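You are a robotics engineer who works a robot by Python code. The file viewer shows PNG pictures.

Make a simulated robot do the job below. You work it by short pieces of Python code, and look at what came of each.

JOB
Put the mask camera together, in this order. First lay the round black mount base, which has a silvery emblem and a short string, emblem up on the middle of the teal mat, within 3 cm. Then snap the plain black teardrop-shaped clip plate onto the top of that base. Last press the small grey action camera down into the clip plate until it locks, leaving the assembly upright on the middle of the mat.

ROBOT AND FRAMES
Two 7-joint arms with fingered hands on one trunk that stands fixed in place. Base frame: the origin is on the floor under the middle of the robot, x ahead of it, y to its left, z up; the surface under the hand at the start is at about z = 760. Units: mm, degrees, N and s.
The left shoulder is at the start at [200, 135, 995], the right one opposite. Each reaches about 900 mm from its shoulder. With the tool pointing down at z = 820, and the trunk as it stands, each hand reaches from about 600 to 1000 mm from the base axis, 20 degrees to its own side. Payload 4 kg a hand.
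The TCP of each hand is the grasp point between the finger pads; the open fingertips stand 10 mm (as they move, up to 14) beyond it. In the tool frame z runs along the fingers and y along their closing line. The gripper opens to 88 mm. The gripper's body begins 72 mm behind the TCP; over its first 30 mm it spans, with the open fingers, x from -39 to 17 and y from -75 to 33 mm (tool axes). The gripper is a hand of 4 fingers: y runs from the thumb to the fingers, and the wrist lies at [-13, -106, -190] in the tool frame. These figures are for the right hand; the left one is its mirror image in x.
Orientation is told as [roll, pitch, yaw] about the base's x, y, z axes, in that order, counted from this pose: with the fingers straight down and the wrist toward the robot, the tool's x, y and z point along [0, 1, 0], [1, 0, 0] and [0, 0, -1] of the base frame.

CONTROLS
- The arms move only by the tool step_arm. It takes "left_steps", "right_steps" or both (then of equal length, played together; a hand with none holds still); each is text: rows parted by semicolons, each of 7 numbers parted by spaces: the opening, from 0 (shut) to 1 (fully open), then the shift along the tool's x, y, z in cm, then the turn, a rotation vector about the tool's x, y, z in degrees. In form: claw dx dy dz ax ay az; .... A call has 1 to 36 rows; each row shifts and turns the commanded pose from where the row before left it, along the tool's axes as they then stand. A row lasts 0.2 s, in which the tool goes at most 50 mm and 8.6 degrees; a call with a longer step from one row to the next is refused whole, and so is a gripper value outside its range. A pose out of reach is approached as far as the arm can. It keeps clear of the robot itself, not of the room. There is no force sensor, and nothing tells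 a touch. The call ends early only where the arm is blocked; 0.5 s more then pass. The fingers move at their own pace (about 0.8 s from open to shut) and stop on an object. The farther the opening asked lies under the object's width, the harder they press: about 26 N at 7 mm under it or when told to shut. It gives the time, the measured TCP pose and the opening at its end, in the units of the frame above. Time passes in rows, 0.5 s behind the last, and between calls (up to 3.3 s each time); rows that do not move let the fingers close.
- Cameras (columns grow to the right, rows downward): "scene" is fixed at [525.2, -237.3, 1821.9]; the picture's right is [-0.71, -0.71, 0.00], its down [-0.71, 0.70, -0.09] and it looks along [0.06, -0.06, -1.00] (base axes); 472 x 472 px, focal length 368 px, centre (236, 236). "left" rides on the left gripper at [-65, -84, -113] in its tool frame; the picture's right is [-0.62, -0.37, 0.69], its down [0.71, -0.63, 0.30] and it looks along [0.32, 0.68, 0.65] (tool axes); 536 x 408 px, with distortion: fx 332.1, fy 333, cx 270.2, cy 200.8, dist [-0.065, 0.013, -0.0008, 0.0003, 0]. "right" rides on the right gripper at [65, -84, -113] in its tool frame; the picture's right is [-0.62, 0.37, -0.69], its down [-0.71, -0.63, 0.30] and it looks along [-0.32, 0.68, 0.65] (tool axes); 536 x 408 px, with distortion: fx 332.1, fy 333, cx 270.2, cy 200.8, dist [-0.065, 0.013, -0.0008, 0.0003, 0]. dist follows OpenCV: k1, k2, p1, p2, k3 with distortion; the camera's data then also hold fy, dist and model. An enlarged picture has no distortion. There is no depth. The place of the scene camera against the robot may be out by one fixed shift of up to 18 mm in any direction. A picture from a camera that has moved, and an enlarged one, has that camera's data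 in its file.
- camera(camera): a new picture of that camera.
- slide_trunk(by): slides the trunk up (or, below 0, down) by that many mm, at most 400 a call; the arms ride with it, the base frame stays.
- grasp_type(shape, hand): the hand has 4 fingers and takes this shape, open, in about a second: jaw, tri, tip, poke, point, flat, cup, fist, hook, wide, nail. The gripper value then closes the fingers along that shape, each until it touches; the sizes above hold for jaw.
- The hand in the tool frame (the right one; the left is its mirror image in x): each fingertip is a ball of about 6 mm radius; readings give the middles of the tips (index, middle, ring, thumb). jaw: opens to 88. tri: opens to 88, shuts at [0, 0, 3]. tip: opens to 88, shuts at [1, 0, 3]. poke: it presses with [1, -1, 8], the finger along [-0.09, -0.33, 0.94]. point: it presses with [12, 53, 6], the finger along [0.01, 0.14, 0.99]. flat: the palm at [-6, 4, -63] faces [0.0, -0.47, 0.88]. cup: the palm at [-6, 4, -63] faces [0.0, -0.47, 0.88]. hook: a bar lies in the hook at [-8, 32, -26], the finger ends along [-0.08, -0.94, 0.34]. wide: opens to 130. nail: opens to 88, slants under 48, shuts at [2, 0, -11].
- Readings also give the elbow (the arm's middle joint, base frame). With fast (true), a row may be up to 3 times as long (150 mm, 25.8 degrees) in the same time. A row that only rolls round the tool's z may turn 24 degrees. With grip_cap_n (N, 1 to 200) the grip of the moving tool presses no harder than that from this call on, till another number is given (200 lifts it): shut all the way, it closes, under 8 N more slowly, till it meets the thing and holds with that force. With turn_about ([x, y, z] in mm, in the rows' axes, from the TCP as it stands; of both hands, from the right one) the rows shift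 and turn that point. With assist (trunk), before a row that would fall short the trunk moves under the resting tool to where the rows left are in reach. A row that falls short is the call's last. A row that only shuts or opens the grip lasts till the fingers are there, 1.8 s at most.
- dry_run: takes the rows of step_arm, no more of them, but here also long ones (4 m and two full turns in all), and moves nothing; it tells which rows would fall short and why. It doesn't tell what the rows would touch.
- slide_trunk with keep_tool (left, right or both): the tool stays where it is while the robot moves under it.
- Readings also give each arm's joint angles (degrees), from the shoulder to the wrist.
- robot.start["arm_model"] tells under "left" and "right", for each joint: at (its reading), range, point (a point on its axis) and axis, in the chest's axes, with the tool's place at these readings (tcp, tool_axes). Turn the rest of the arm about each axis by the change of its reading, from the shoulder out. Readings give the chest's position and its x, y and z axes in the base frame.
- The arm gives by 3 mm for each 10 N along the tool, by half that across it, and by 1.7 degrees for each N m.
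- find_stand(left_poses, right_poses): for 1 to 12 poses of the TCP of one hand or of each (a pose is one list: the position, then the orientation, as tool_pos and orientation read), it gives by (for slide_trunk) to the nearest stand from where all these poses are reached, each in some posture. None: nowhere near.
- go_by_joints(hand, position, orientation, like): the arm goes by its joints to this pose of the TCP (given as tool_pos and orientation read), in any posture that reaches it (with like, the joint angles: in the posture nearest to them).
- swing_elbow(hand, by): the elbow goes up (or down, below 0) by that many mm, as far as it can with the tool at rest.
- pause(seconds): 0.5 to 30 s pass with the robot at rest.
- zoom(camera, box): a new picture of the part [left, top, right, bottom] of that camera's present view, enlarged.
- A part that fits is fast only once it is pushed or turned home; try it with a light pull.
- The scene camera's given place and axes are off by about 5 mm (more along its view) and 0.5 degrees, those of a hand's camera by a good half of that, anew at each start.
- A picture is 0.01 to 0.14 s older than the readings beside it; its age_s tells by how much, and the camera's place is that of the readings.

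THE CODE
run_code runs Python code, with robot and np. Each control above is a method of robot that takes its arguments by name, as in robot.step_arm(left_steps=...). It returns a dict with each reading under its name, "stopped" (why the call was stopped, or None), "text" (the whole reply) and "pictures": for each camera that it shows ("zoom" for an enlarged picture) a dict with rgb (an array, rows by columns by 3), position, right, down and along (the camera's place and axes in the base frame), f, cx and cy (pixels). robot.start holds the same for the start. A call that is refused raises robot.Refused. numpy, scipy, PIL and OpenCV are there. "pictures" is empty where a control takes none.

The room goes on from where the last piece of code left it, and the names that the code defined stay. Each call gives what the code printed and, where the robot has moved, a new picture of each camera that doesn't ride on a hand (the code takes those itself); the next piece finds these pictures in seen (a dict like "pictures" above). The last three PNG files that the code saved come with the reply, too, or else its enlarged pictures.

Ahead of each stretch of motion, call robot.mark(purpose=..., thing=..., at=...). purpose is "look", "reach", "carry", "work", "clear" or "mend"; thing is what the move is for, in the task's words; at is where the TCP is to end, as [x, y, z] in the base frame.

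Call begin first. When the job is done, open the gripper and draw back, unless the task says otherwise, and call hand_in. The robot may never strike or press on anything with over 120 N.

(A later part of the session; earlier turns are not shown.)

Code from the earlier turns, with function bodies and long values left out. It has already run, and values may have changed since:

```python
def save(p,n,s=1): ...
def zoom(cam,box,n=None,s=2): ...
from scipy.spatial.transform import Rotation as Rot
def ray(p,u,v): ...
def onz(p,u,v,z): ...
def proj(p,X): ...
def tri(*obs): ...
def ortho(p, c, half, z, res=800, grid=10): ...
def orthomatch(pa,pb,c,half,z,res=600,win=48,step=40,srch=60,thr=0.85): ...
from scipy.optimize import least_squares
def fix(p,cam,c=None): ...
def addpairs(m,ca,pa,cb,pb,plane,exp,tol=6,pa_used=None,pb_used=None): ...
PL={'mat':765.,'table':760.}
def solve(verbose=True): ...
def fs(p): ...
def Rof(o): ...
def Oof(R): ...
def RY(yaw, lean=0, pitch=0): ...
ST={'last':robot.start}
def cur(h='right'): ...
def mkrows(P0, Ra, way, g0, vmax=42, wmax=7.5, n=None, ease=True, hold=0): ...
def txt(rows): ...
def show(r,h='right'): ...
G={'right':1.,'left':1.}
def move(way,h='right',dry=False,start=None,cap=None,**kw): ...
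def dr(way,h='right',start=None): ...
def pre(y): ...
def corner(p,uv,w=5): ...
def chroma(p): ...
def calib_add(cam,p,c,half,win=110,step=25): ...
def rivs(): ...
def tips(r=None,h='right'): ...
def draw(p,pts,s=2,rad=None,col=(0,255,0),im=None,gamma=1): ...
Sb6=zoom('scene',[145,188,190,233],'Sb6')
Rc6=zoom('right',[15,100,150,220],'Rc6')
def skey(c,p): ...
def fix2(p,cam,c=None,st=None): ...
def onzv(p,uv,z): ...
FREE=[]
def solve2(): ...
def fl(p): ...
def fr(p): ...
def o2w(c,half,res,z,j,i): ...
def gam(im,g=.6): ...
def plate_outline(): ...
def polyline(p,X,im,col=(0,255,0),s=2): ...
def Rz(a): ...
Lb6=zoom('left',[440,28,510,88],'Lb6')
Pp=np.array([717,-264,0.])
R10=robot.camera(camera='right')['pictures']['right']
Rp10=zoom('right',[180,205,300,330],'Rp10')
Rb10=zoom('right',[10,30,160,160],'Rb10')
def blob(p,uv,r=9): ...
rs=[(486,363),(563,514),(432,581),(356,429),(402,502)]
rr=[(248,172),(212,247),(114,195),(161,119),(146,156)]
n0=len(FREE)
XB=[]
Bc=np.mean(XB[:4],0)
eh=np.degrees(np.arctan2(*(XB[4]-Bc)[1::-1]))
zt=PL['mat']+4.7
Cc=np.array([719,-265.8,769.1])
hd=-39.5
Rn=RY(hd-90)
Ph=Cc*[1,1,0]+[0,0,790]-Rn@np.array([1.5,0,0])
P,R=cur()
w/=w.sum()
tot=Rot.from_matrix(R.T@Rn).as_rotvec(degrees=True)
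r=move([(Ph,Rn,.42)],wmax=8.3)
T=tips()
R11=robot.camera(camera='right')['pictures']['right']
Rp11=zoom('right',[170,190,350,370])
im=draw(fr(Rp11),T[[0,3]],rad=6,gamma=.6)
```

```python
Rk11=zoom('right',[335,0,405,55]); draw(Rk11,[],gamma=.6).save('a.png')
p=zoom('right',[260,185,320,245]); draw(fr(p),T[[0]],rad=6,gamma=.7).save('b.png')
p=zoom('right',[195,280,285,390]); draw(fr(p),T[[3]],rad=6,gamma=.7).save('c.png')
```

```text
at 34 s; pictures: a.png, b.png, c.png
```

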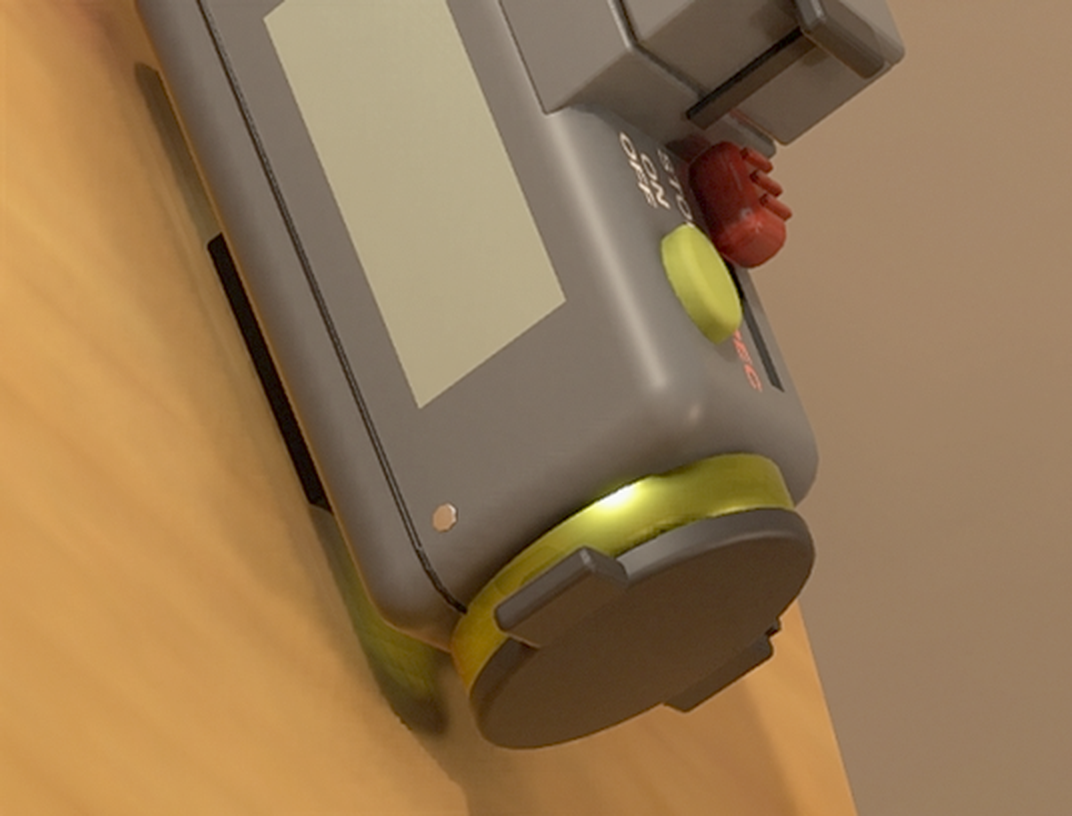

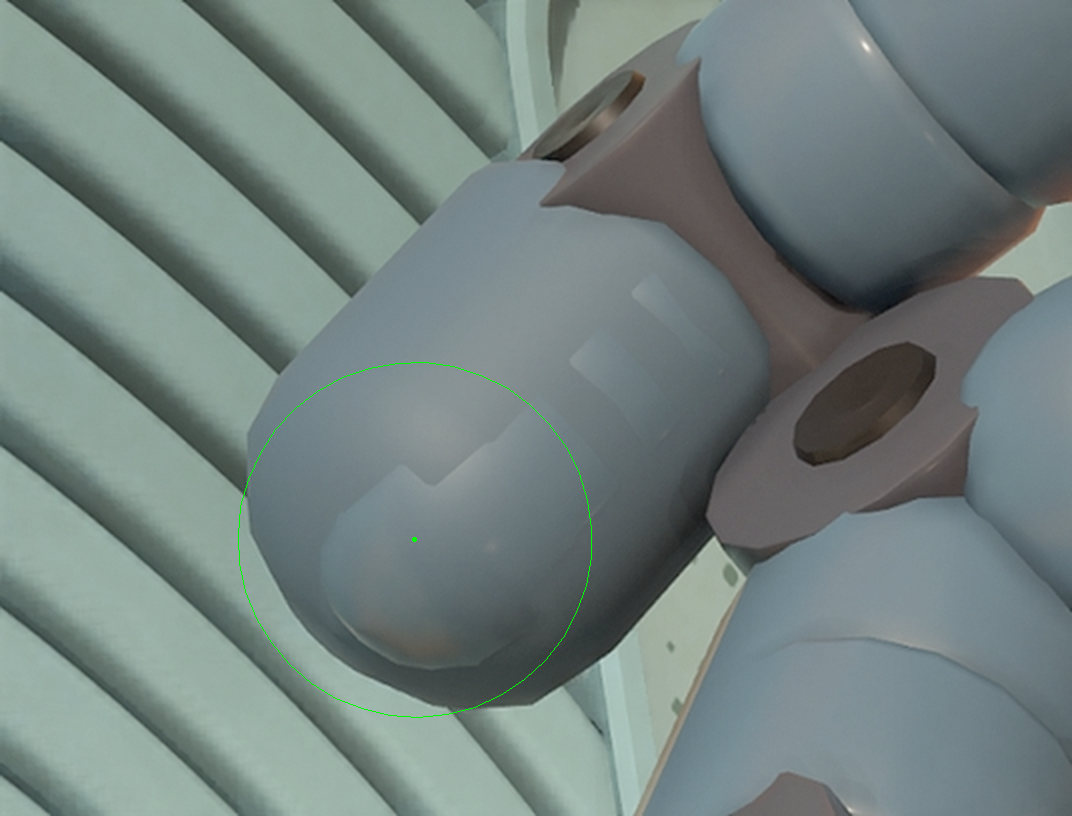

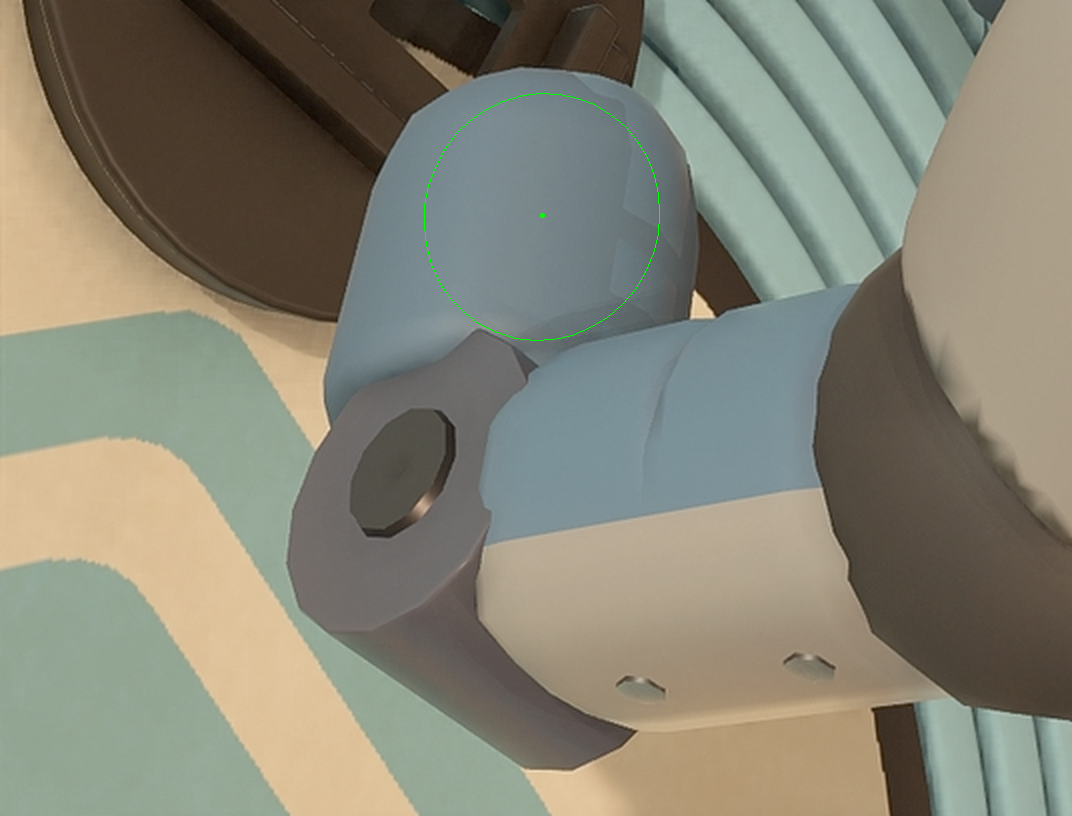

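```python
u=Rz(hd)[:,0]
tm=np.array([.9,-.8,-11.7])
Pn=Cc+1.0*u-Rn@tm; print(Pn)
r=move([(Pn+[0,0,16],Rn,.42),(Pn+[0,0,6.0],Rn,.42)],vmax=9)
T=tips(); print(T.round(1))
Rp12=zoom('right',[200,190,350,350]); im=draw(fr(Rp12),T[[0,3]],rad=6,gamma=.6); polyline(fr(Rp12),plate_outline()@Rz(hd).T+Cc,im).save('a.png')
Rk12=zoom('right',[335,0,430,60]); draw(Rk12,[],gamma=.6).save('b.png')
```

```text
[ 718.56829988 -266.48090749  757.4       ]
6 rows
t 35.5 stop None pos [717.8, -267.1, 763.1] ori [-0.2, 0.2, -129.4] w 37.3 
 tips [[1.0, 25.3, -9.2], [-7.5, -2.9, -40.2], [-21.4, -6.0, -47.0], [0.1, -24.5, -12.1]] 
 q [33.7, 72.0, 56.1, 77.7, 106.5, -98.3, -17.1] elbow [507.9, -300.9, 1084.4] chest [201.2, -0.8, 991.8]
[[ 702.5 -287.3  772.2]
 [ 713.9 -260.3  803.3]
 [ 705.1 -249.1  810.2]
 [ 733.4 -248.3  775.3]]
at 35 s; pictures: scene, a.png, b.png
```

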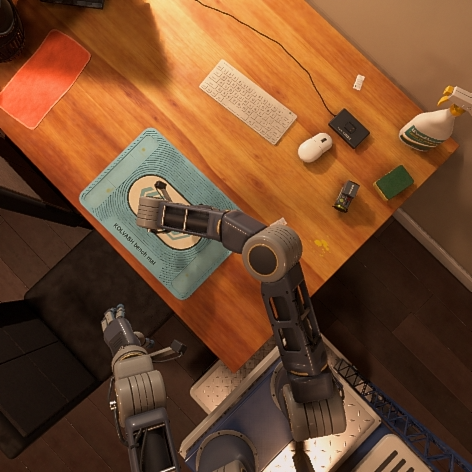

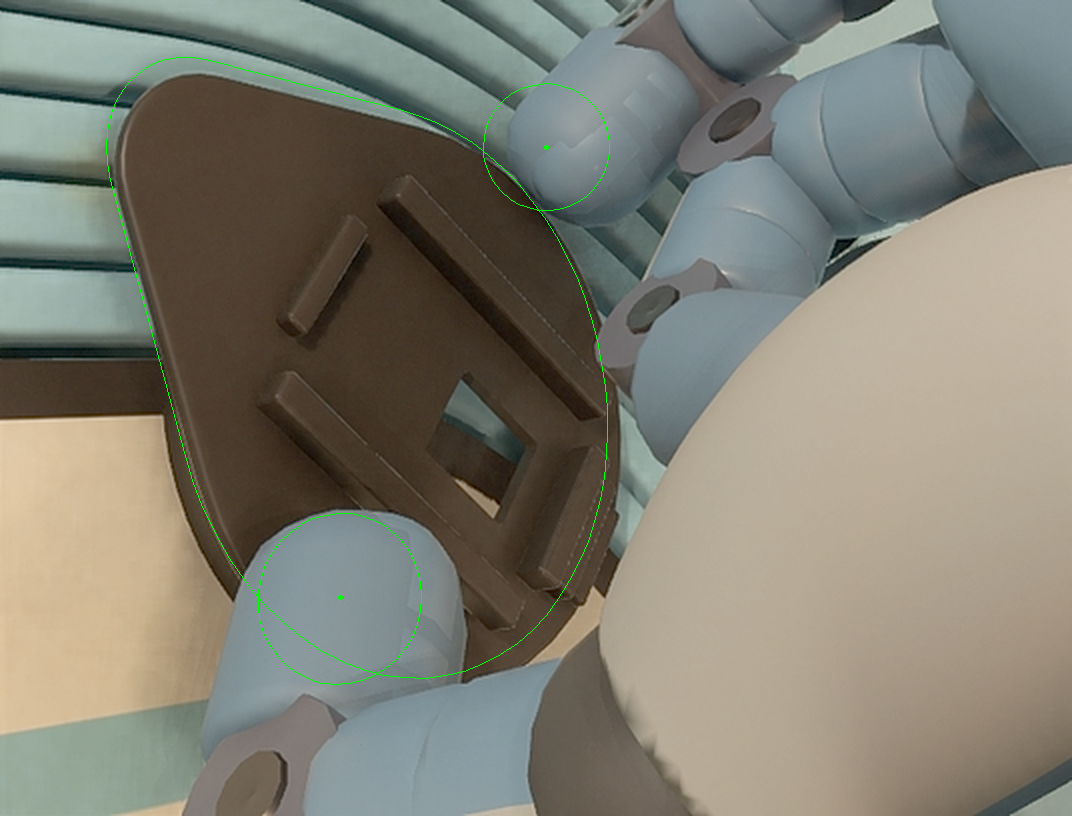

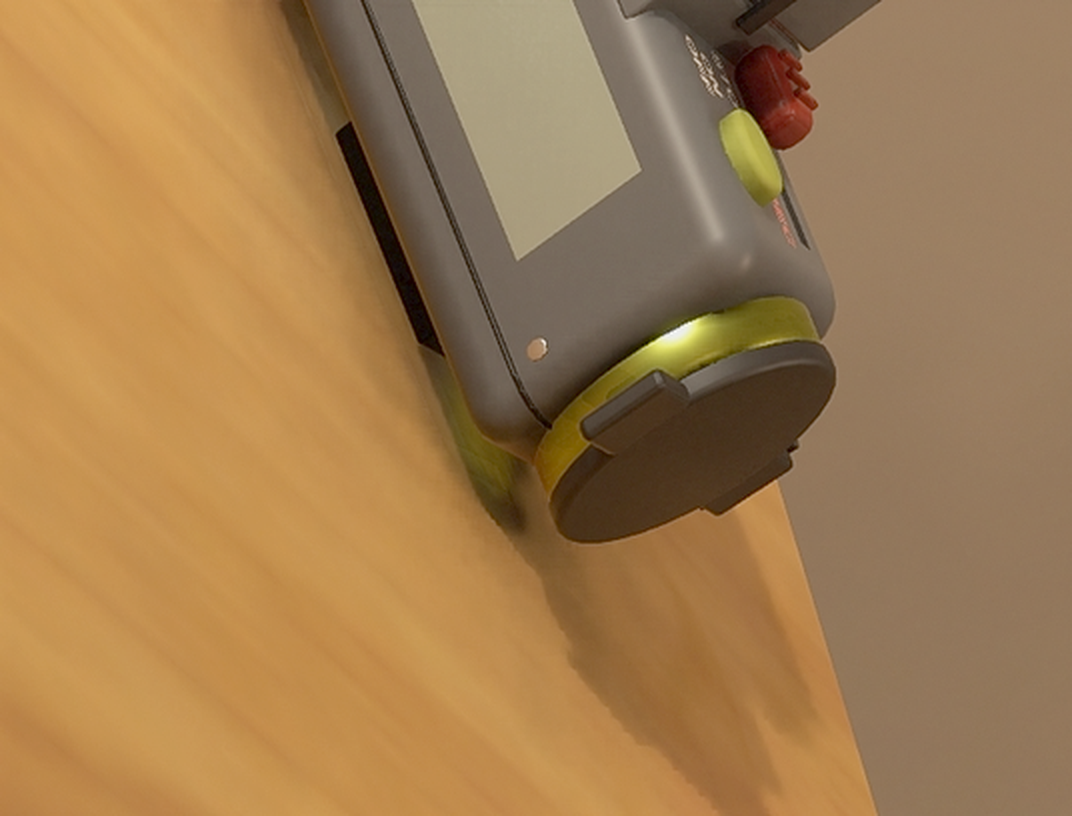

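```python
r=robot.step_arm(right_steps='0.42 0 0 0.2 0 0 0; 0 0 0 0 0 0 0; 0 0 0 0 0 0 0',grip_cap_n=5); ST['last']=r; G['right']=0.; show(r)
T=tips(); print(T.round(1))
Rp13=zoom('right',[200,190,350,350]); im=draw(fr(Rp13),T[[0,3]],rad=6,gamma=.6); polyline(fr(Rp13),plate_outline()@Rz(hd).T+Cc,im).save('a.png')
```

```text
t 36.5 stop None pos [716.3, -267.8, 764.0] ori [-0.1, 0.1, -129.5] w 33.9 
 tips [[0.8, 23.0, -10.3], [-7.2, -3.1, -40.9], [-20.6, -6.1, -48.9], [0.1, -21.5, -12.0]] 
 q [33.9, 72.0, 56.0, 77.9, 106.5, -98.2, -16.9] elbow [507.6, -305.6, 1084.7] chest [201.1, -0.9, 991.8]
[[ 702.3 -286.1  774.3]
 [ 712.7 -260.9  804.9]
 [ 704.3 -250.1  812.9]
 [ 730.1 -251.3  776. ]]
at 36 s; pictures: scene, a.png
```

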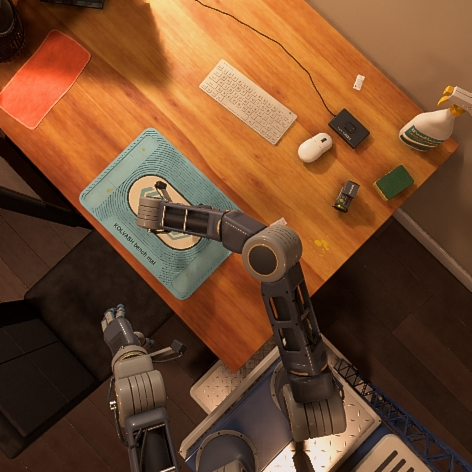

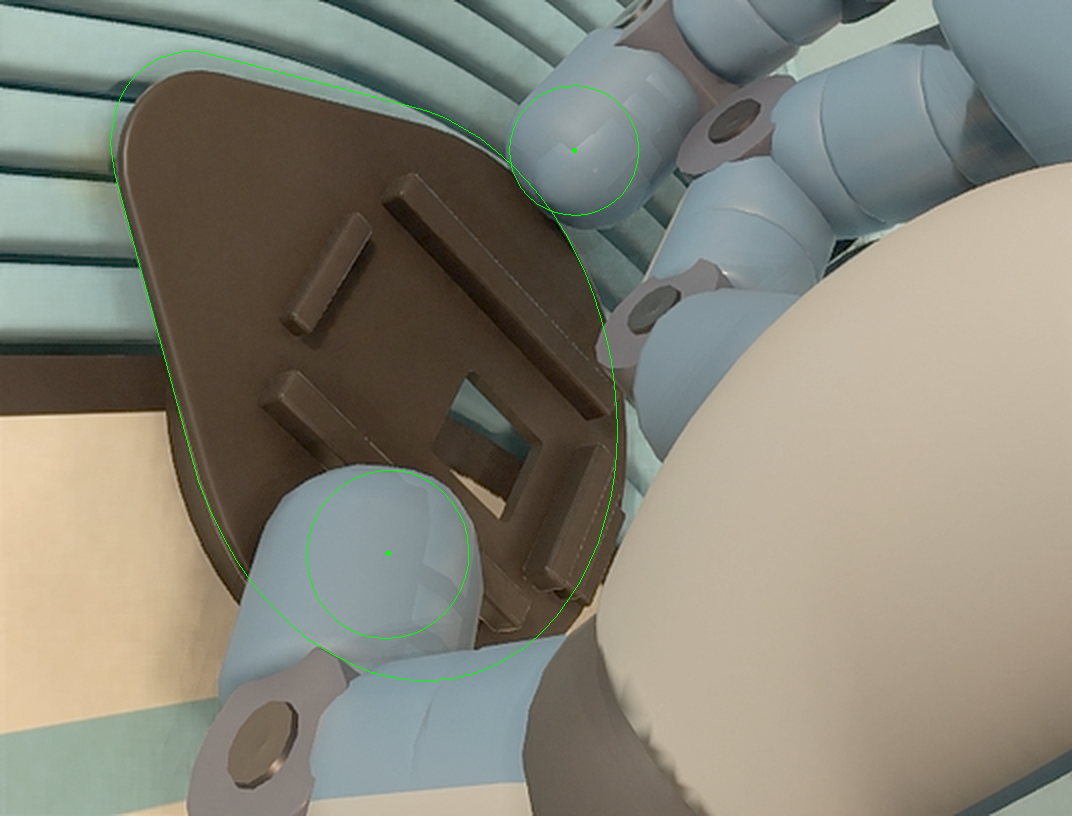

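```python
r=robot.pause(seconds=0.5); ST['last']=r; show(r)
T=tips(); print(T.round(1))
Rp14=zoom('right',[200,190,350,350]); im=draw(fr(Rp14),T[[0,3]],rad=6,gamma=.6); im.save('a.png')
p=zoom('right',[255,190,315,250]); draw(fr(p),[],rad=6,gamma=.55).save('b.png')
```

```text
t 37.0 stop None pos [716.1, -267.9, 764.2] ori [-0.2, 0.1, -129.5] w 33.5 
 tips [[0.8, 23.0, -10.3], [-6.8, -2.7, -45.8], [-21.1, -5.4, -51.4], [0.1, -21.5, -12.0]] 
 q [33.9, 72.0, 56.0, 77.9, 106.5, -98.2, -16.9] elbow [507.6, -305.6, 1084.7] chest [201.0, -0.8, 991.8]
[[ 702.1 -286.2  774.5]
 [ 712.6 -261.7  810. ]
 [ 703.3 -250.5  815.7]
 [ 729.9 -251.4  776.2]]
at 37 s; pictures: scene, a.png, b.png
```

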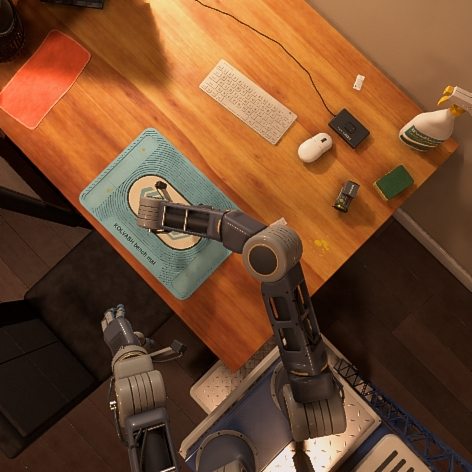

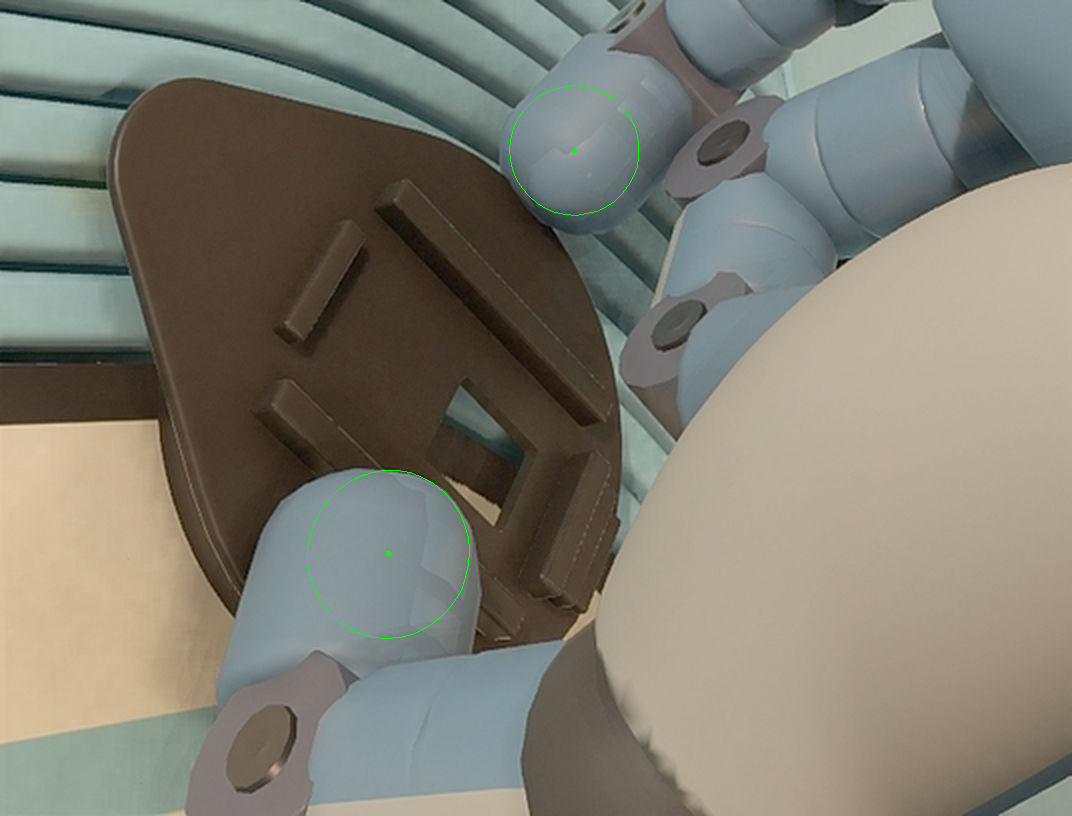

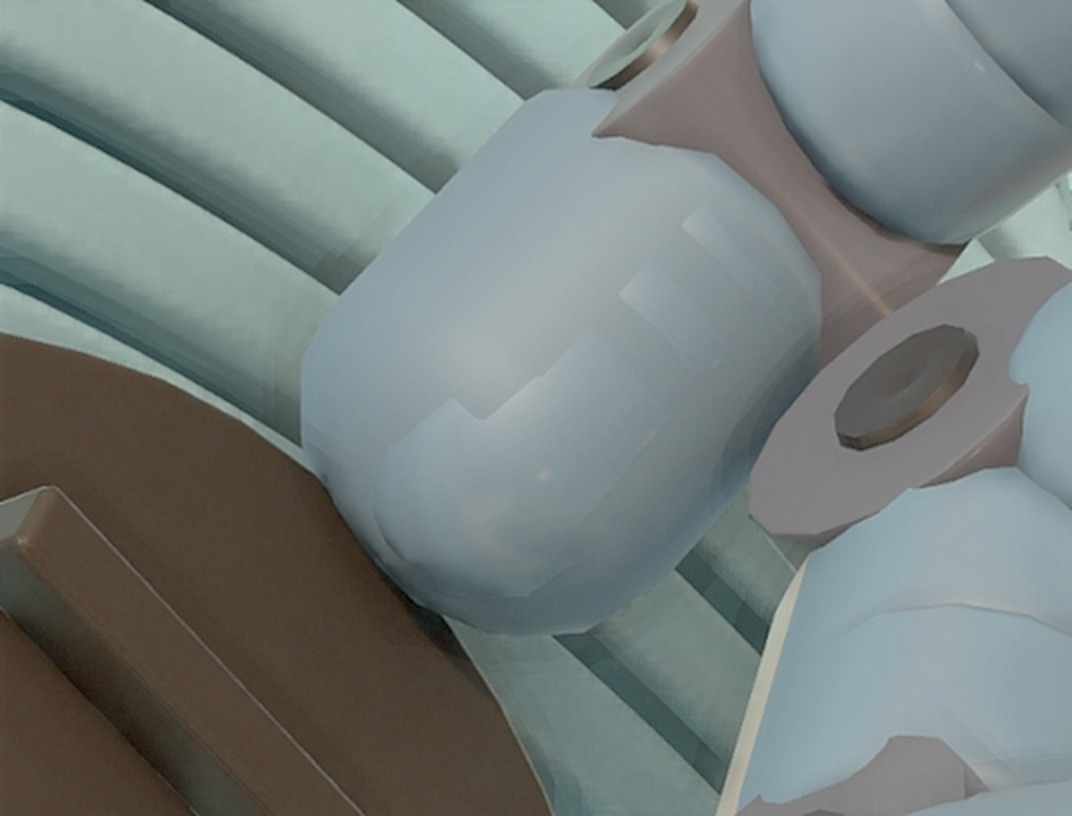

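```python
r=robot.step_arm(right_steps='0 0 0 -0.22 0 0 0; 0 0 0 0 0 0 0'); ST['last']=r; show(r)
T=tips(); print(T.round(1))
Rp15=zoom('right',[200,190,350,350]); im=draw(fr(Rp15),T[[0,3]],rad=6,gamma=.6); im.save('a.png')
```

```text
t 37.6 stop None pos [716.5, -267.3, 764.3] ori [-0.2, 0.2, -129.4] w 31.9 
 tips [[1.4, 22.2, -9.8], [-7.2, -2.4, -47.6], [-20.9, -5.2, -52.9], [0.7, -23.3, -12.4]] 
 q [33.9, 71.8, 56.1, 78.0, 106.6, -98.2, -17.0] elbow [505.1, -305.5, 1086.1] chest [201.2, -0.8, 991.7]
[[ 703.5 -285.4  774. ]
 [ 712.5 -261.1  811.9]
 [ 703.7 -250.3  817.3]
 [ 731.8 -249.8  776.8]]
at 38 s; pictures: scene, a.png
```

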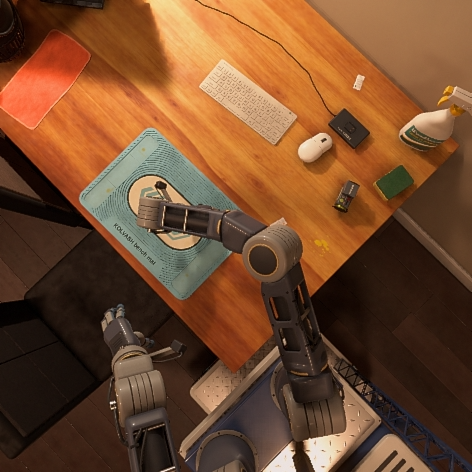

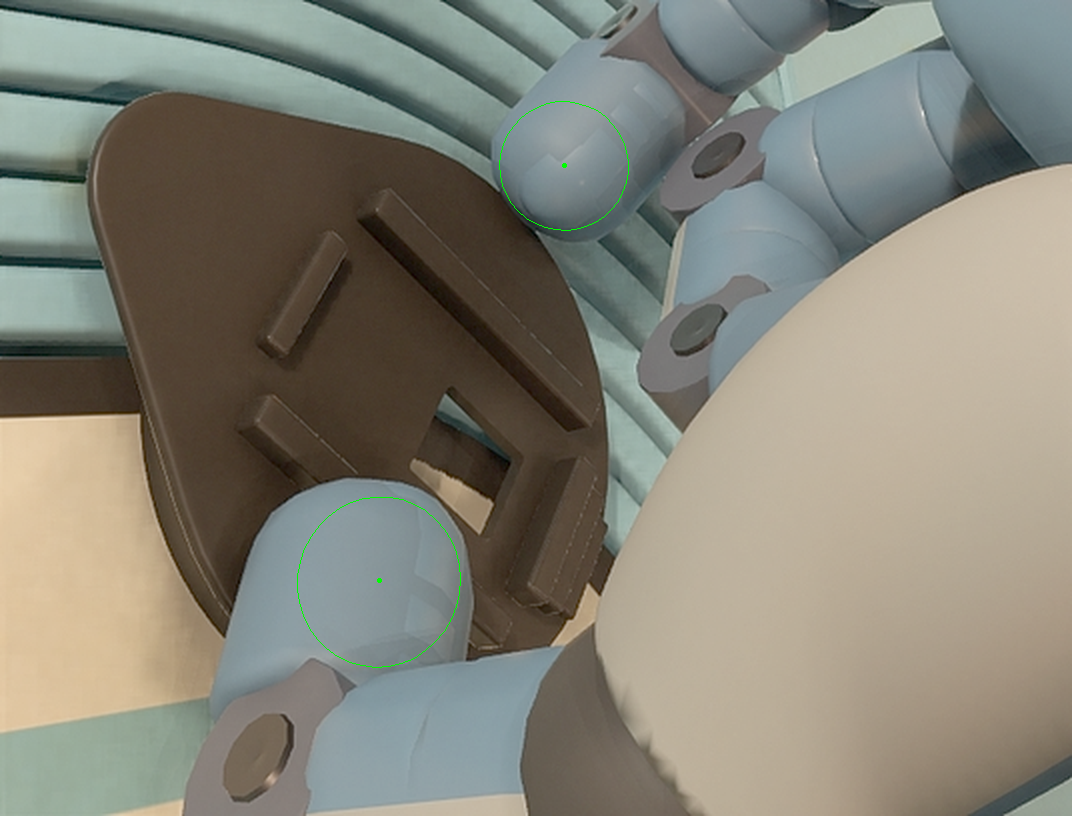

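```python
robot.mark(purpose='carry',thing='teardrop-shaped clip plate',at=[800,-203,775])
r=robot.step_arm(right_steps='0 0 0 -0.4 0 0 0; 0 0 0 -0.8 0 0 0; 0 0 0 -0.8 0 0 0'); ST['last']=r; show(r)
T=tips(); print(T.round(1))
Rp16=zoom('right',[200,190,350,350]); im=draw(fr(Rp16),T[[0,3]],rad=6,gamma=.6); im.save('a.png')
```

```text
t 38.6 stop None pos [716.8, -266.0, 784.4] ori [-0.2, 0.1, -129.4] w 31.6 
 tips [[1.4, 22.2, -9.8], [-7.2, -2.4, -47.6], [-20.9, -5.2, -52.9], [1.5, -21.9, -11.9]] 
 q [34.1, 69.9, 56.7, 78.1, 107.8, -99.3, -17.7] elbow [506.4, -301.0, 1097.2] chest [201.2, -0.8, 991.7]
[[ 703.8 -284.1  794.2]
 [ 712.8 -259.7  832. ]
 [ 704.  -248.9  837.4]
 [ 731.9 -250.1  796.3]]
at 39 s; pictures: scene, a.png
```

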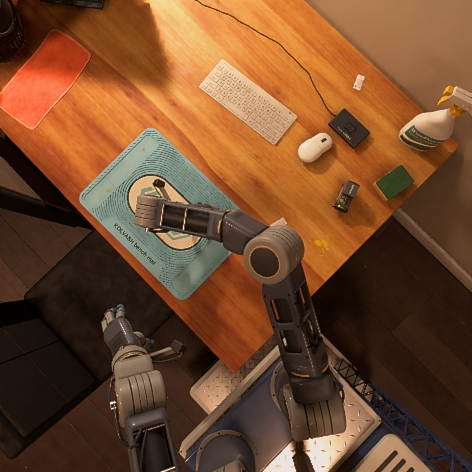

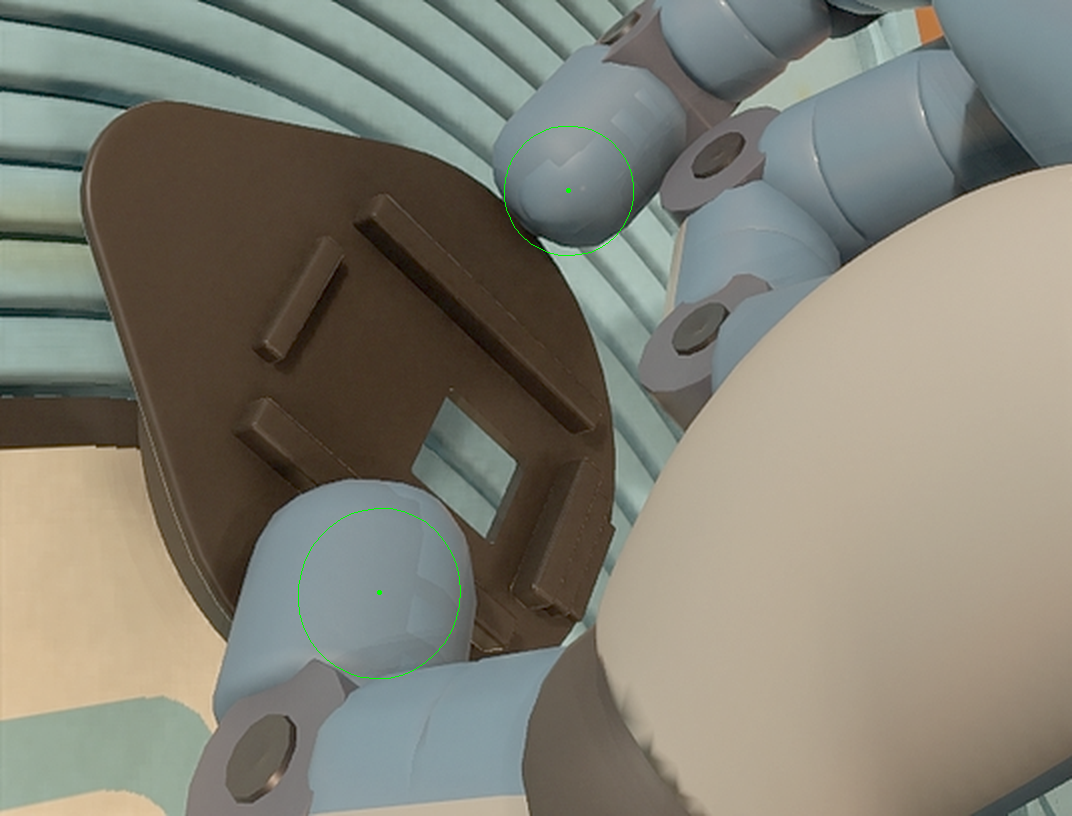

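```python
def gray(p,g=.6): return np.clip((p['rgb'].mean(2)/255.)**g*255,0,255).astype(np.float32)
# wire model of the plate (top face z=0)
def plate_model(h=2.5):
    L=[plate_outline()]
    def rect(u0,u1,v0,v1,z): return np.array([[u0,v0,z],[u1,v0,z],[u1,v1,z],[u0,v1,z],[u0,v0,z]],float)
    L+=[rect(-14.5,14.5,10.1,12.6,h),rect(-14.5,14.5,-12.6,-10.1,h),rect(14.9,16.6,-5.5,5.5,h*.8),rect(-11.5,-1.5,-4.4,4.4,0),rect(-17.7,-15,-6.5,6.5,h)]
    return L
def drawmodel(p,Rm,t,im=None,g=.6,L=None):
    im=im or draw(p,[],gamma=g)
    for l in (L or plate_model()): polyline(p,l@Rm.T+t,im)
    return im
drawmodel(fr(Rc6),Rz(-40.3),np.array([716.6,-264.1,769.1])).save('a.png')
drawmodel(fr(Rp10),Rz(-39.5),np.array([719,-265.8,769.1])).save('b.png')
Rp17=zoom('right',[190,205,320,325]); draw(Rp17,[],gamma=.5).save('c.png')
```

```text
at 39 s; pictures: a.png, b.png, c.png
```

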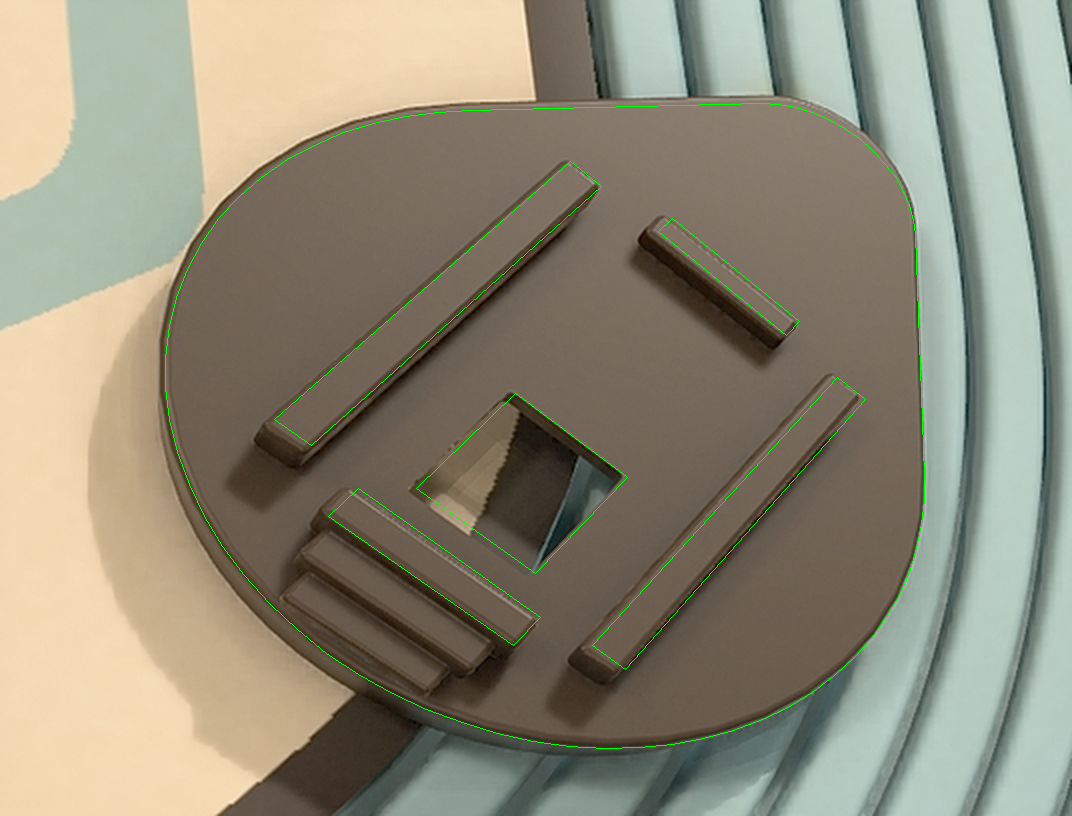

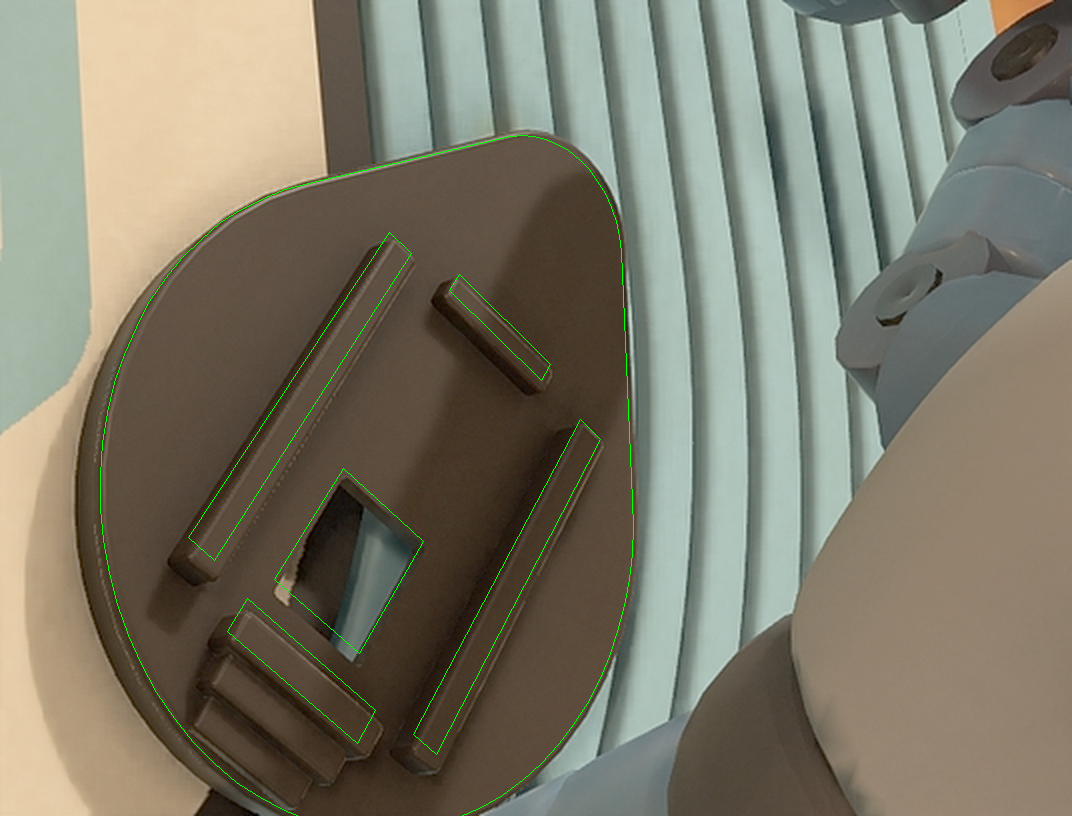

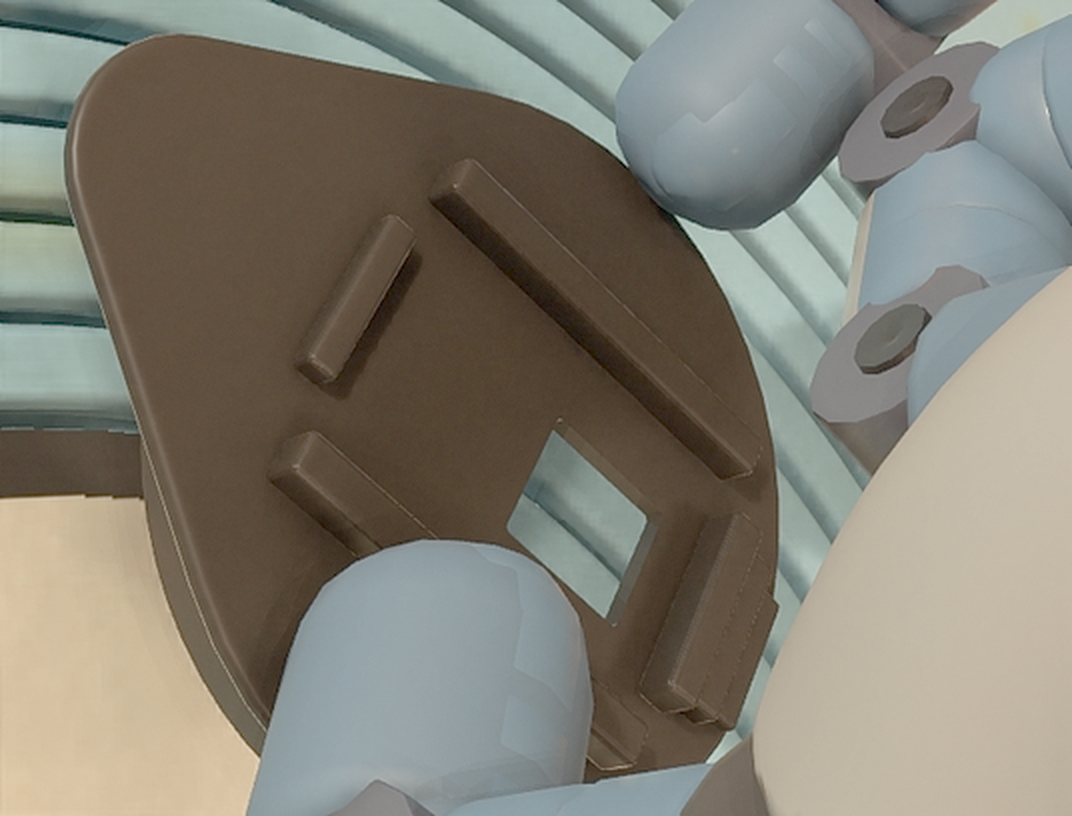

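```python
from scipy.ndimage import map_coordinates,gaussian_filter
def fit_pose(p,X,uv,R0,t0,edges=None,wE=1.):
    X=np.array(X,float); uv=np.array(uv,float)
    def res(x):
        Rm=Rot.from_rotvec(np.radians(x[3:])).as_matrix()@R0; r=list((proj(p,X@Rm.T+t0+x[:3])-uv).ravel())
        if edges is not None:
            Xe,q,n=edges; r+=list(wE*((proj(p,Xe@Rm.T+t0+x[:3])-q)*n).sum(1))
        return np.array(r)
    s=least_squares(res,np.zeros(6),loss='soft_l1'); x=s.x
    return Rot.from_rotvec(np.radians(x[3:])).as_matrix()@R0,t0+x[:3],np.sqrt(np.mean(s.fun**2))
h=2.5
PXM=[(14.3,12.4,h),(14.3,10.3,h),(14.3,-10.3,h),(14.3,-12.4,h),(-14.3,-10.3,h),(-1.5,-4.4,0),(-11.5,-4.4,0),(-11.5,4.4,0),(-1.5,4.4,0),(-15.2,6.3,h),(-15.2,-6.3,h),(16.4,5.3,2),(15,5.3,2),(16.4,-5.3,2),(15,-5.3,2)]
uv17=np.array([(295,470),(314,433),(454,188),(470,160),(749,472),(559,419),(662,514),(614,626),(506,527),(662,681),(737,513),(309,358),(326,374),(393,215),(413,233)])/2
p=fr(Rp17); Rpl,tpl,e=fit_pose(p,PXM,uv17,Rz(-39.5),np.array([720,-264,789.]))
print(tpl,Rot.from_matrix(Rpl).as_euler('xyz',degrees=True),e)
P,R=cur(); print('in tool',R.T@(tpl-P))
drawmodel(p,Rpl,tpl,g=.5).save('a.png')
# the same fit for the picture in which the plate still lay flat
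uv15=np.array([(257,425),(272,396),(375,213),(388,190),(586,424),(451,386),(524,457),(486,537),(410,464),(527,583),(580,457),(265,337),(279,350),(334,232),(348,246)])/2
Ra,ta,e=fit_pose(fr(Rp15),PXM,uv15,Rz(-39.5),np.array([720,-264,769.])); print(ta,Rot.from_matrix(Ra).as_euler('xyz',degrees=True),e)
```

```text
[ 719.62196714 -263.99173356  788.65510019] [ -0.6451062    2.8427541  -38.00676523] 2.239769347442671
in tool [ 0.89108256 -3.35046501 -4.25239536]
[ 719.37007342 -263.1955068   768.83685748] [ -0.38669486  -0.16058407 -37.6724706 ] 1.789899757516037
at 39 s; pictures: a.png
```

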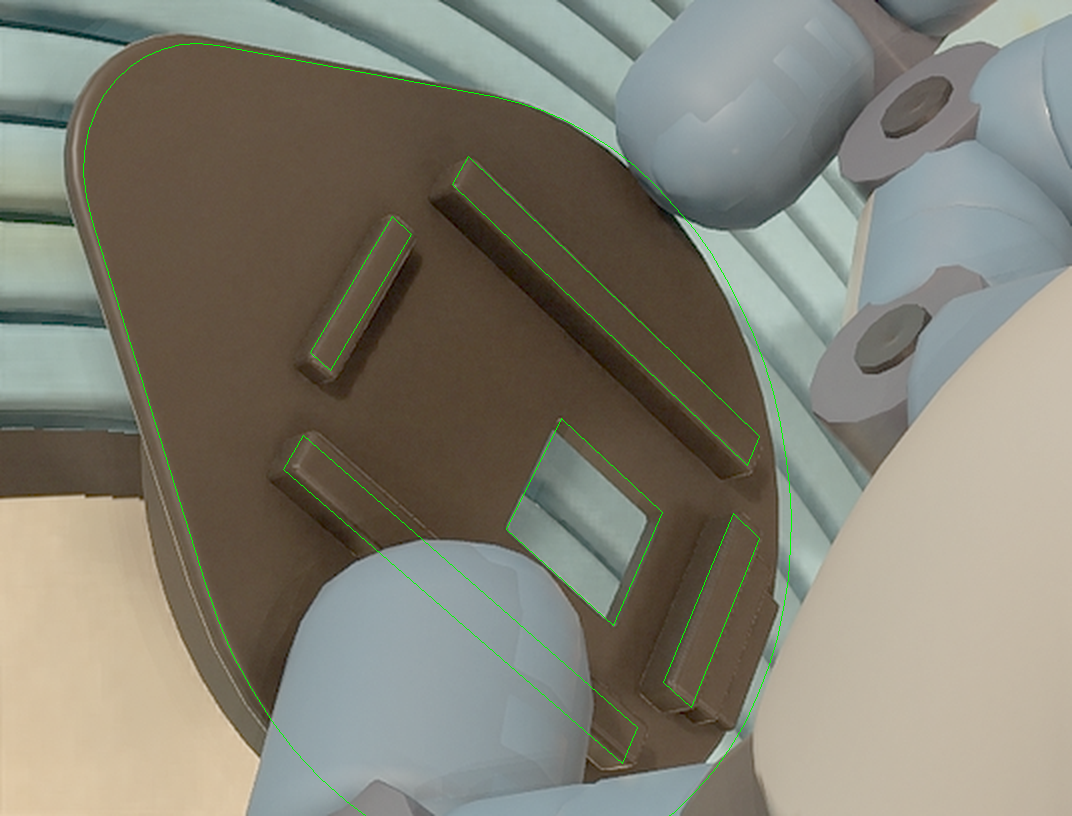

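```python
Rtp=R.T@Rpl; ttp=R.T@(tpl+0.6*Rpl[:,0]-P)
Hh=74.6
Rt_=Rz(Hh)@Rtp.T; print(Oof(Rt_))
Pt_=np.array([Bc[0],Bc[1],778.9])-Rt_@ttp; print(Pt_)
mid=Rot.from_matrix(R)*Rot.from_rotvec(Rot.from_matrix(R.T@Rt_).as_rotvec()*.5)
way=[((P+Pt_)/2+[0,0,11],mid.as_matrix(),0),(Pt_+[0,0,8],Rt_,0)]
move(way,dry=True,wmax=8.3)
r=move(way,wmax=8.3)
R18=robot.camera(camera='right')['pictures']['right']; save(R18,'r.png',2)
Rp18=zoom('right',[170,200,320,340]); draw(Rp18,[],gamma=.5).save('a.png')
Lp18=zoom('left',[430,15,510,90]); draw(Lp18,[],gamma=.6).save('b.png')
```

```text
[  2.62631402   0.81388509 -16.78669678]
[ 802.94237417 -205.02141381  774.56408126]
16 rows: every row is in reach
right fingertips at the last pose, as now bent (base frame): [[825.0, -212.0, 792.0], [800.0, -215.0, 830.0], [793.0, -227.0, 834.0], [783.0, -200.0, 794.0]]
16 rows
t 42.3 stop None pos [803.5, -205.8, 780.9] ori [2.2, 0.7, -16.9] w 0.0 
 tips [[2.9, 3.0, -10.5], [-7.3, -2.2, -47.6], [-20.9, -5.2, -52.9], [1.5, -6.2, -12.0]] 
 q [45.6, 66.6, 61.1, 98.5, 69.6, -45.7, -94.9] elbow [460.3, -354.9, 1121.8] chest [202.4, 0.3, 993.4]
at 42 s; pictures: scene, r.png, a.png, b.png
```

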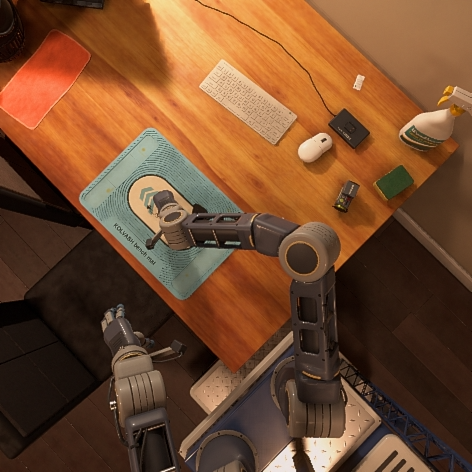

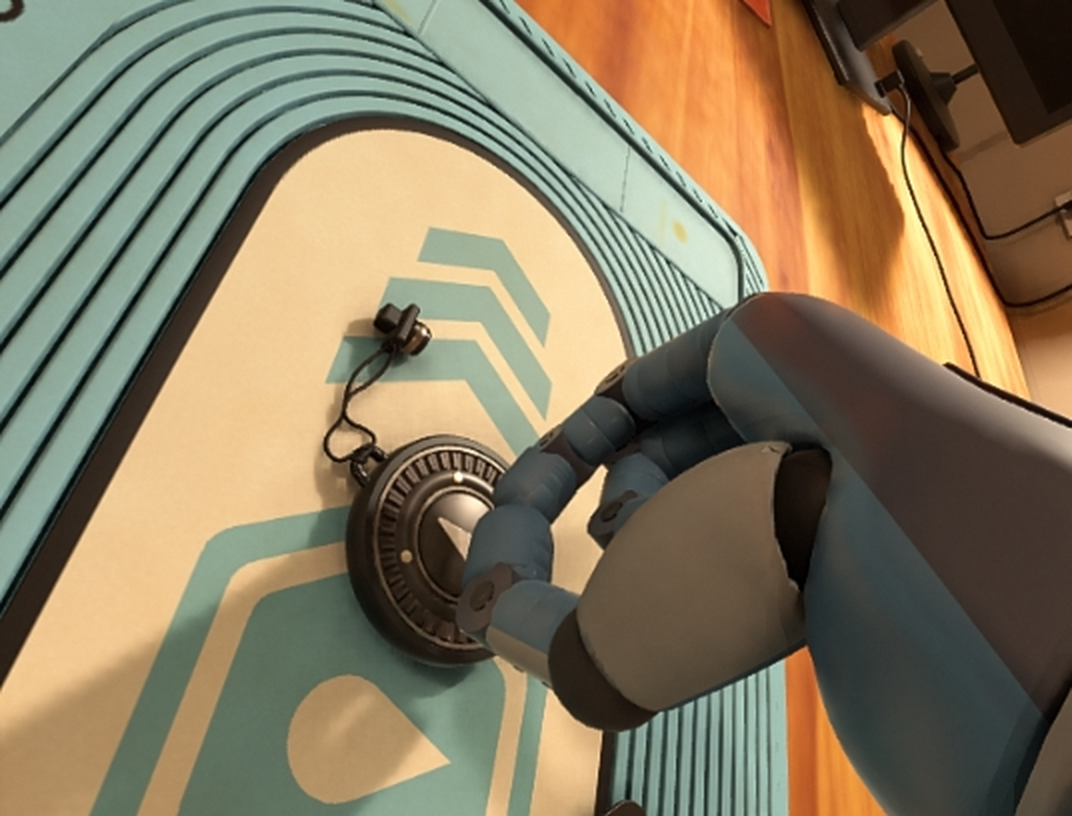

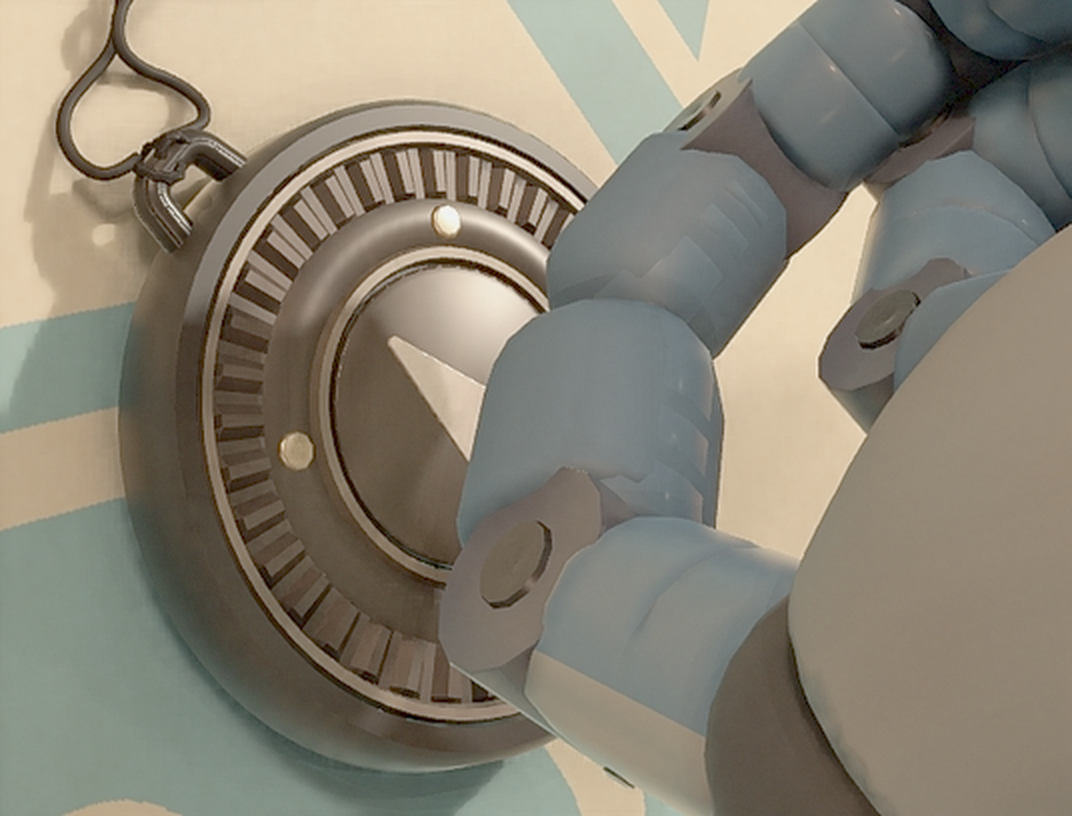

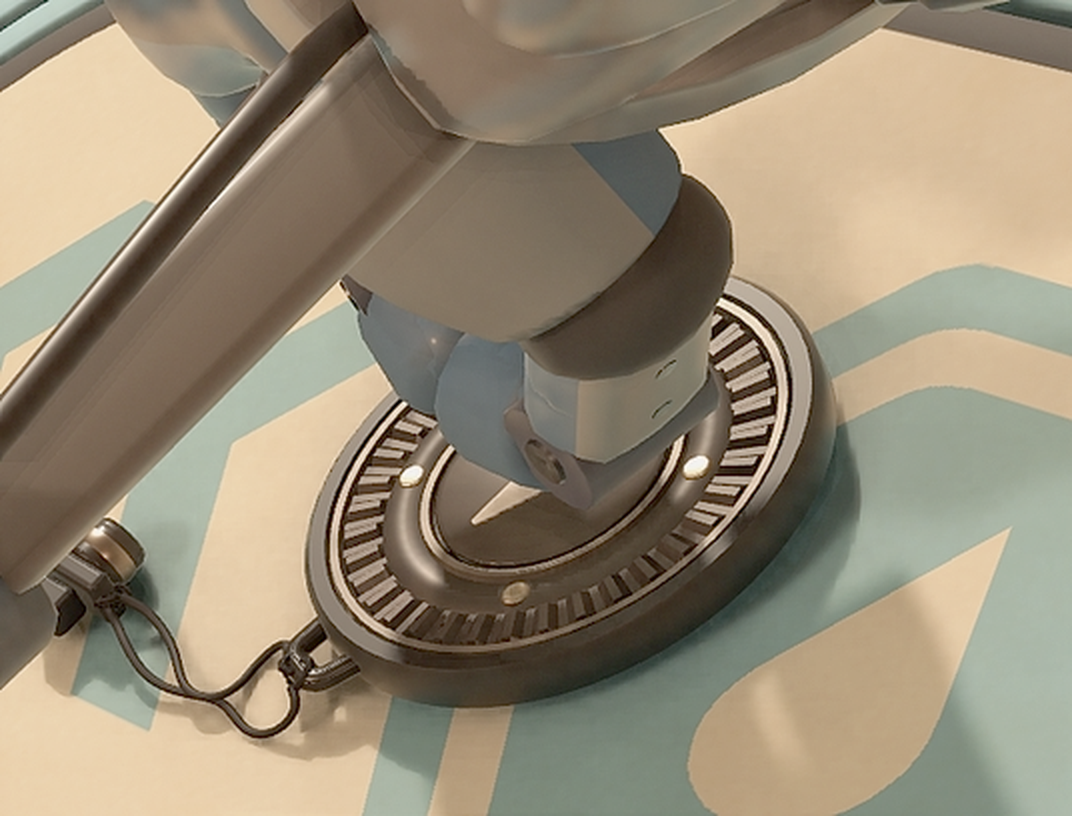

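```python
p=zoom('right',[270,360,350,408]); draw(p,[],gamma=.6).save('a.png')
print(onz(fr(R18),311,403,769))
p=zoom('scene',[170,185,250,265]); draw(p,[],gamma=.7).save('b.png')
p=robot.camera(camera='left')['pictures']['left']; save(p,'c.png',1.5)
```

```text
[ 757.05098263 -267.92573238  769.        ]
at 42 s; pictures: a.png, b.png, c.png
```

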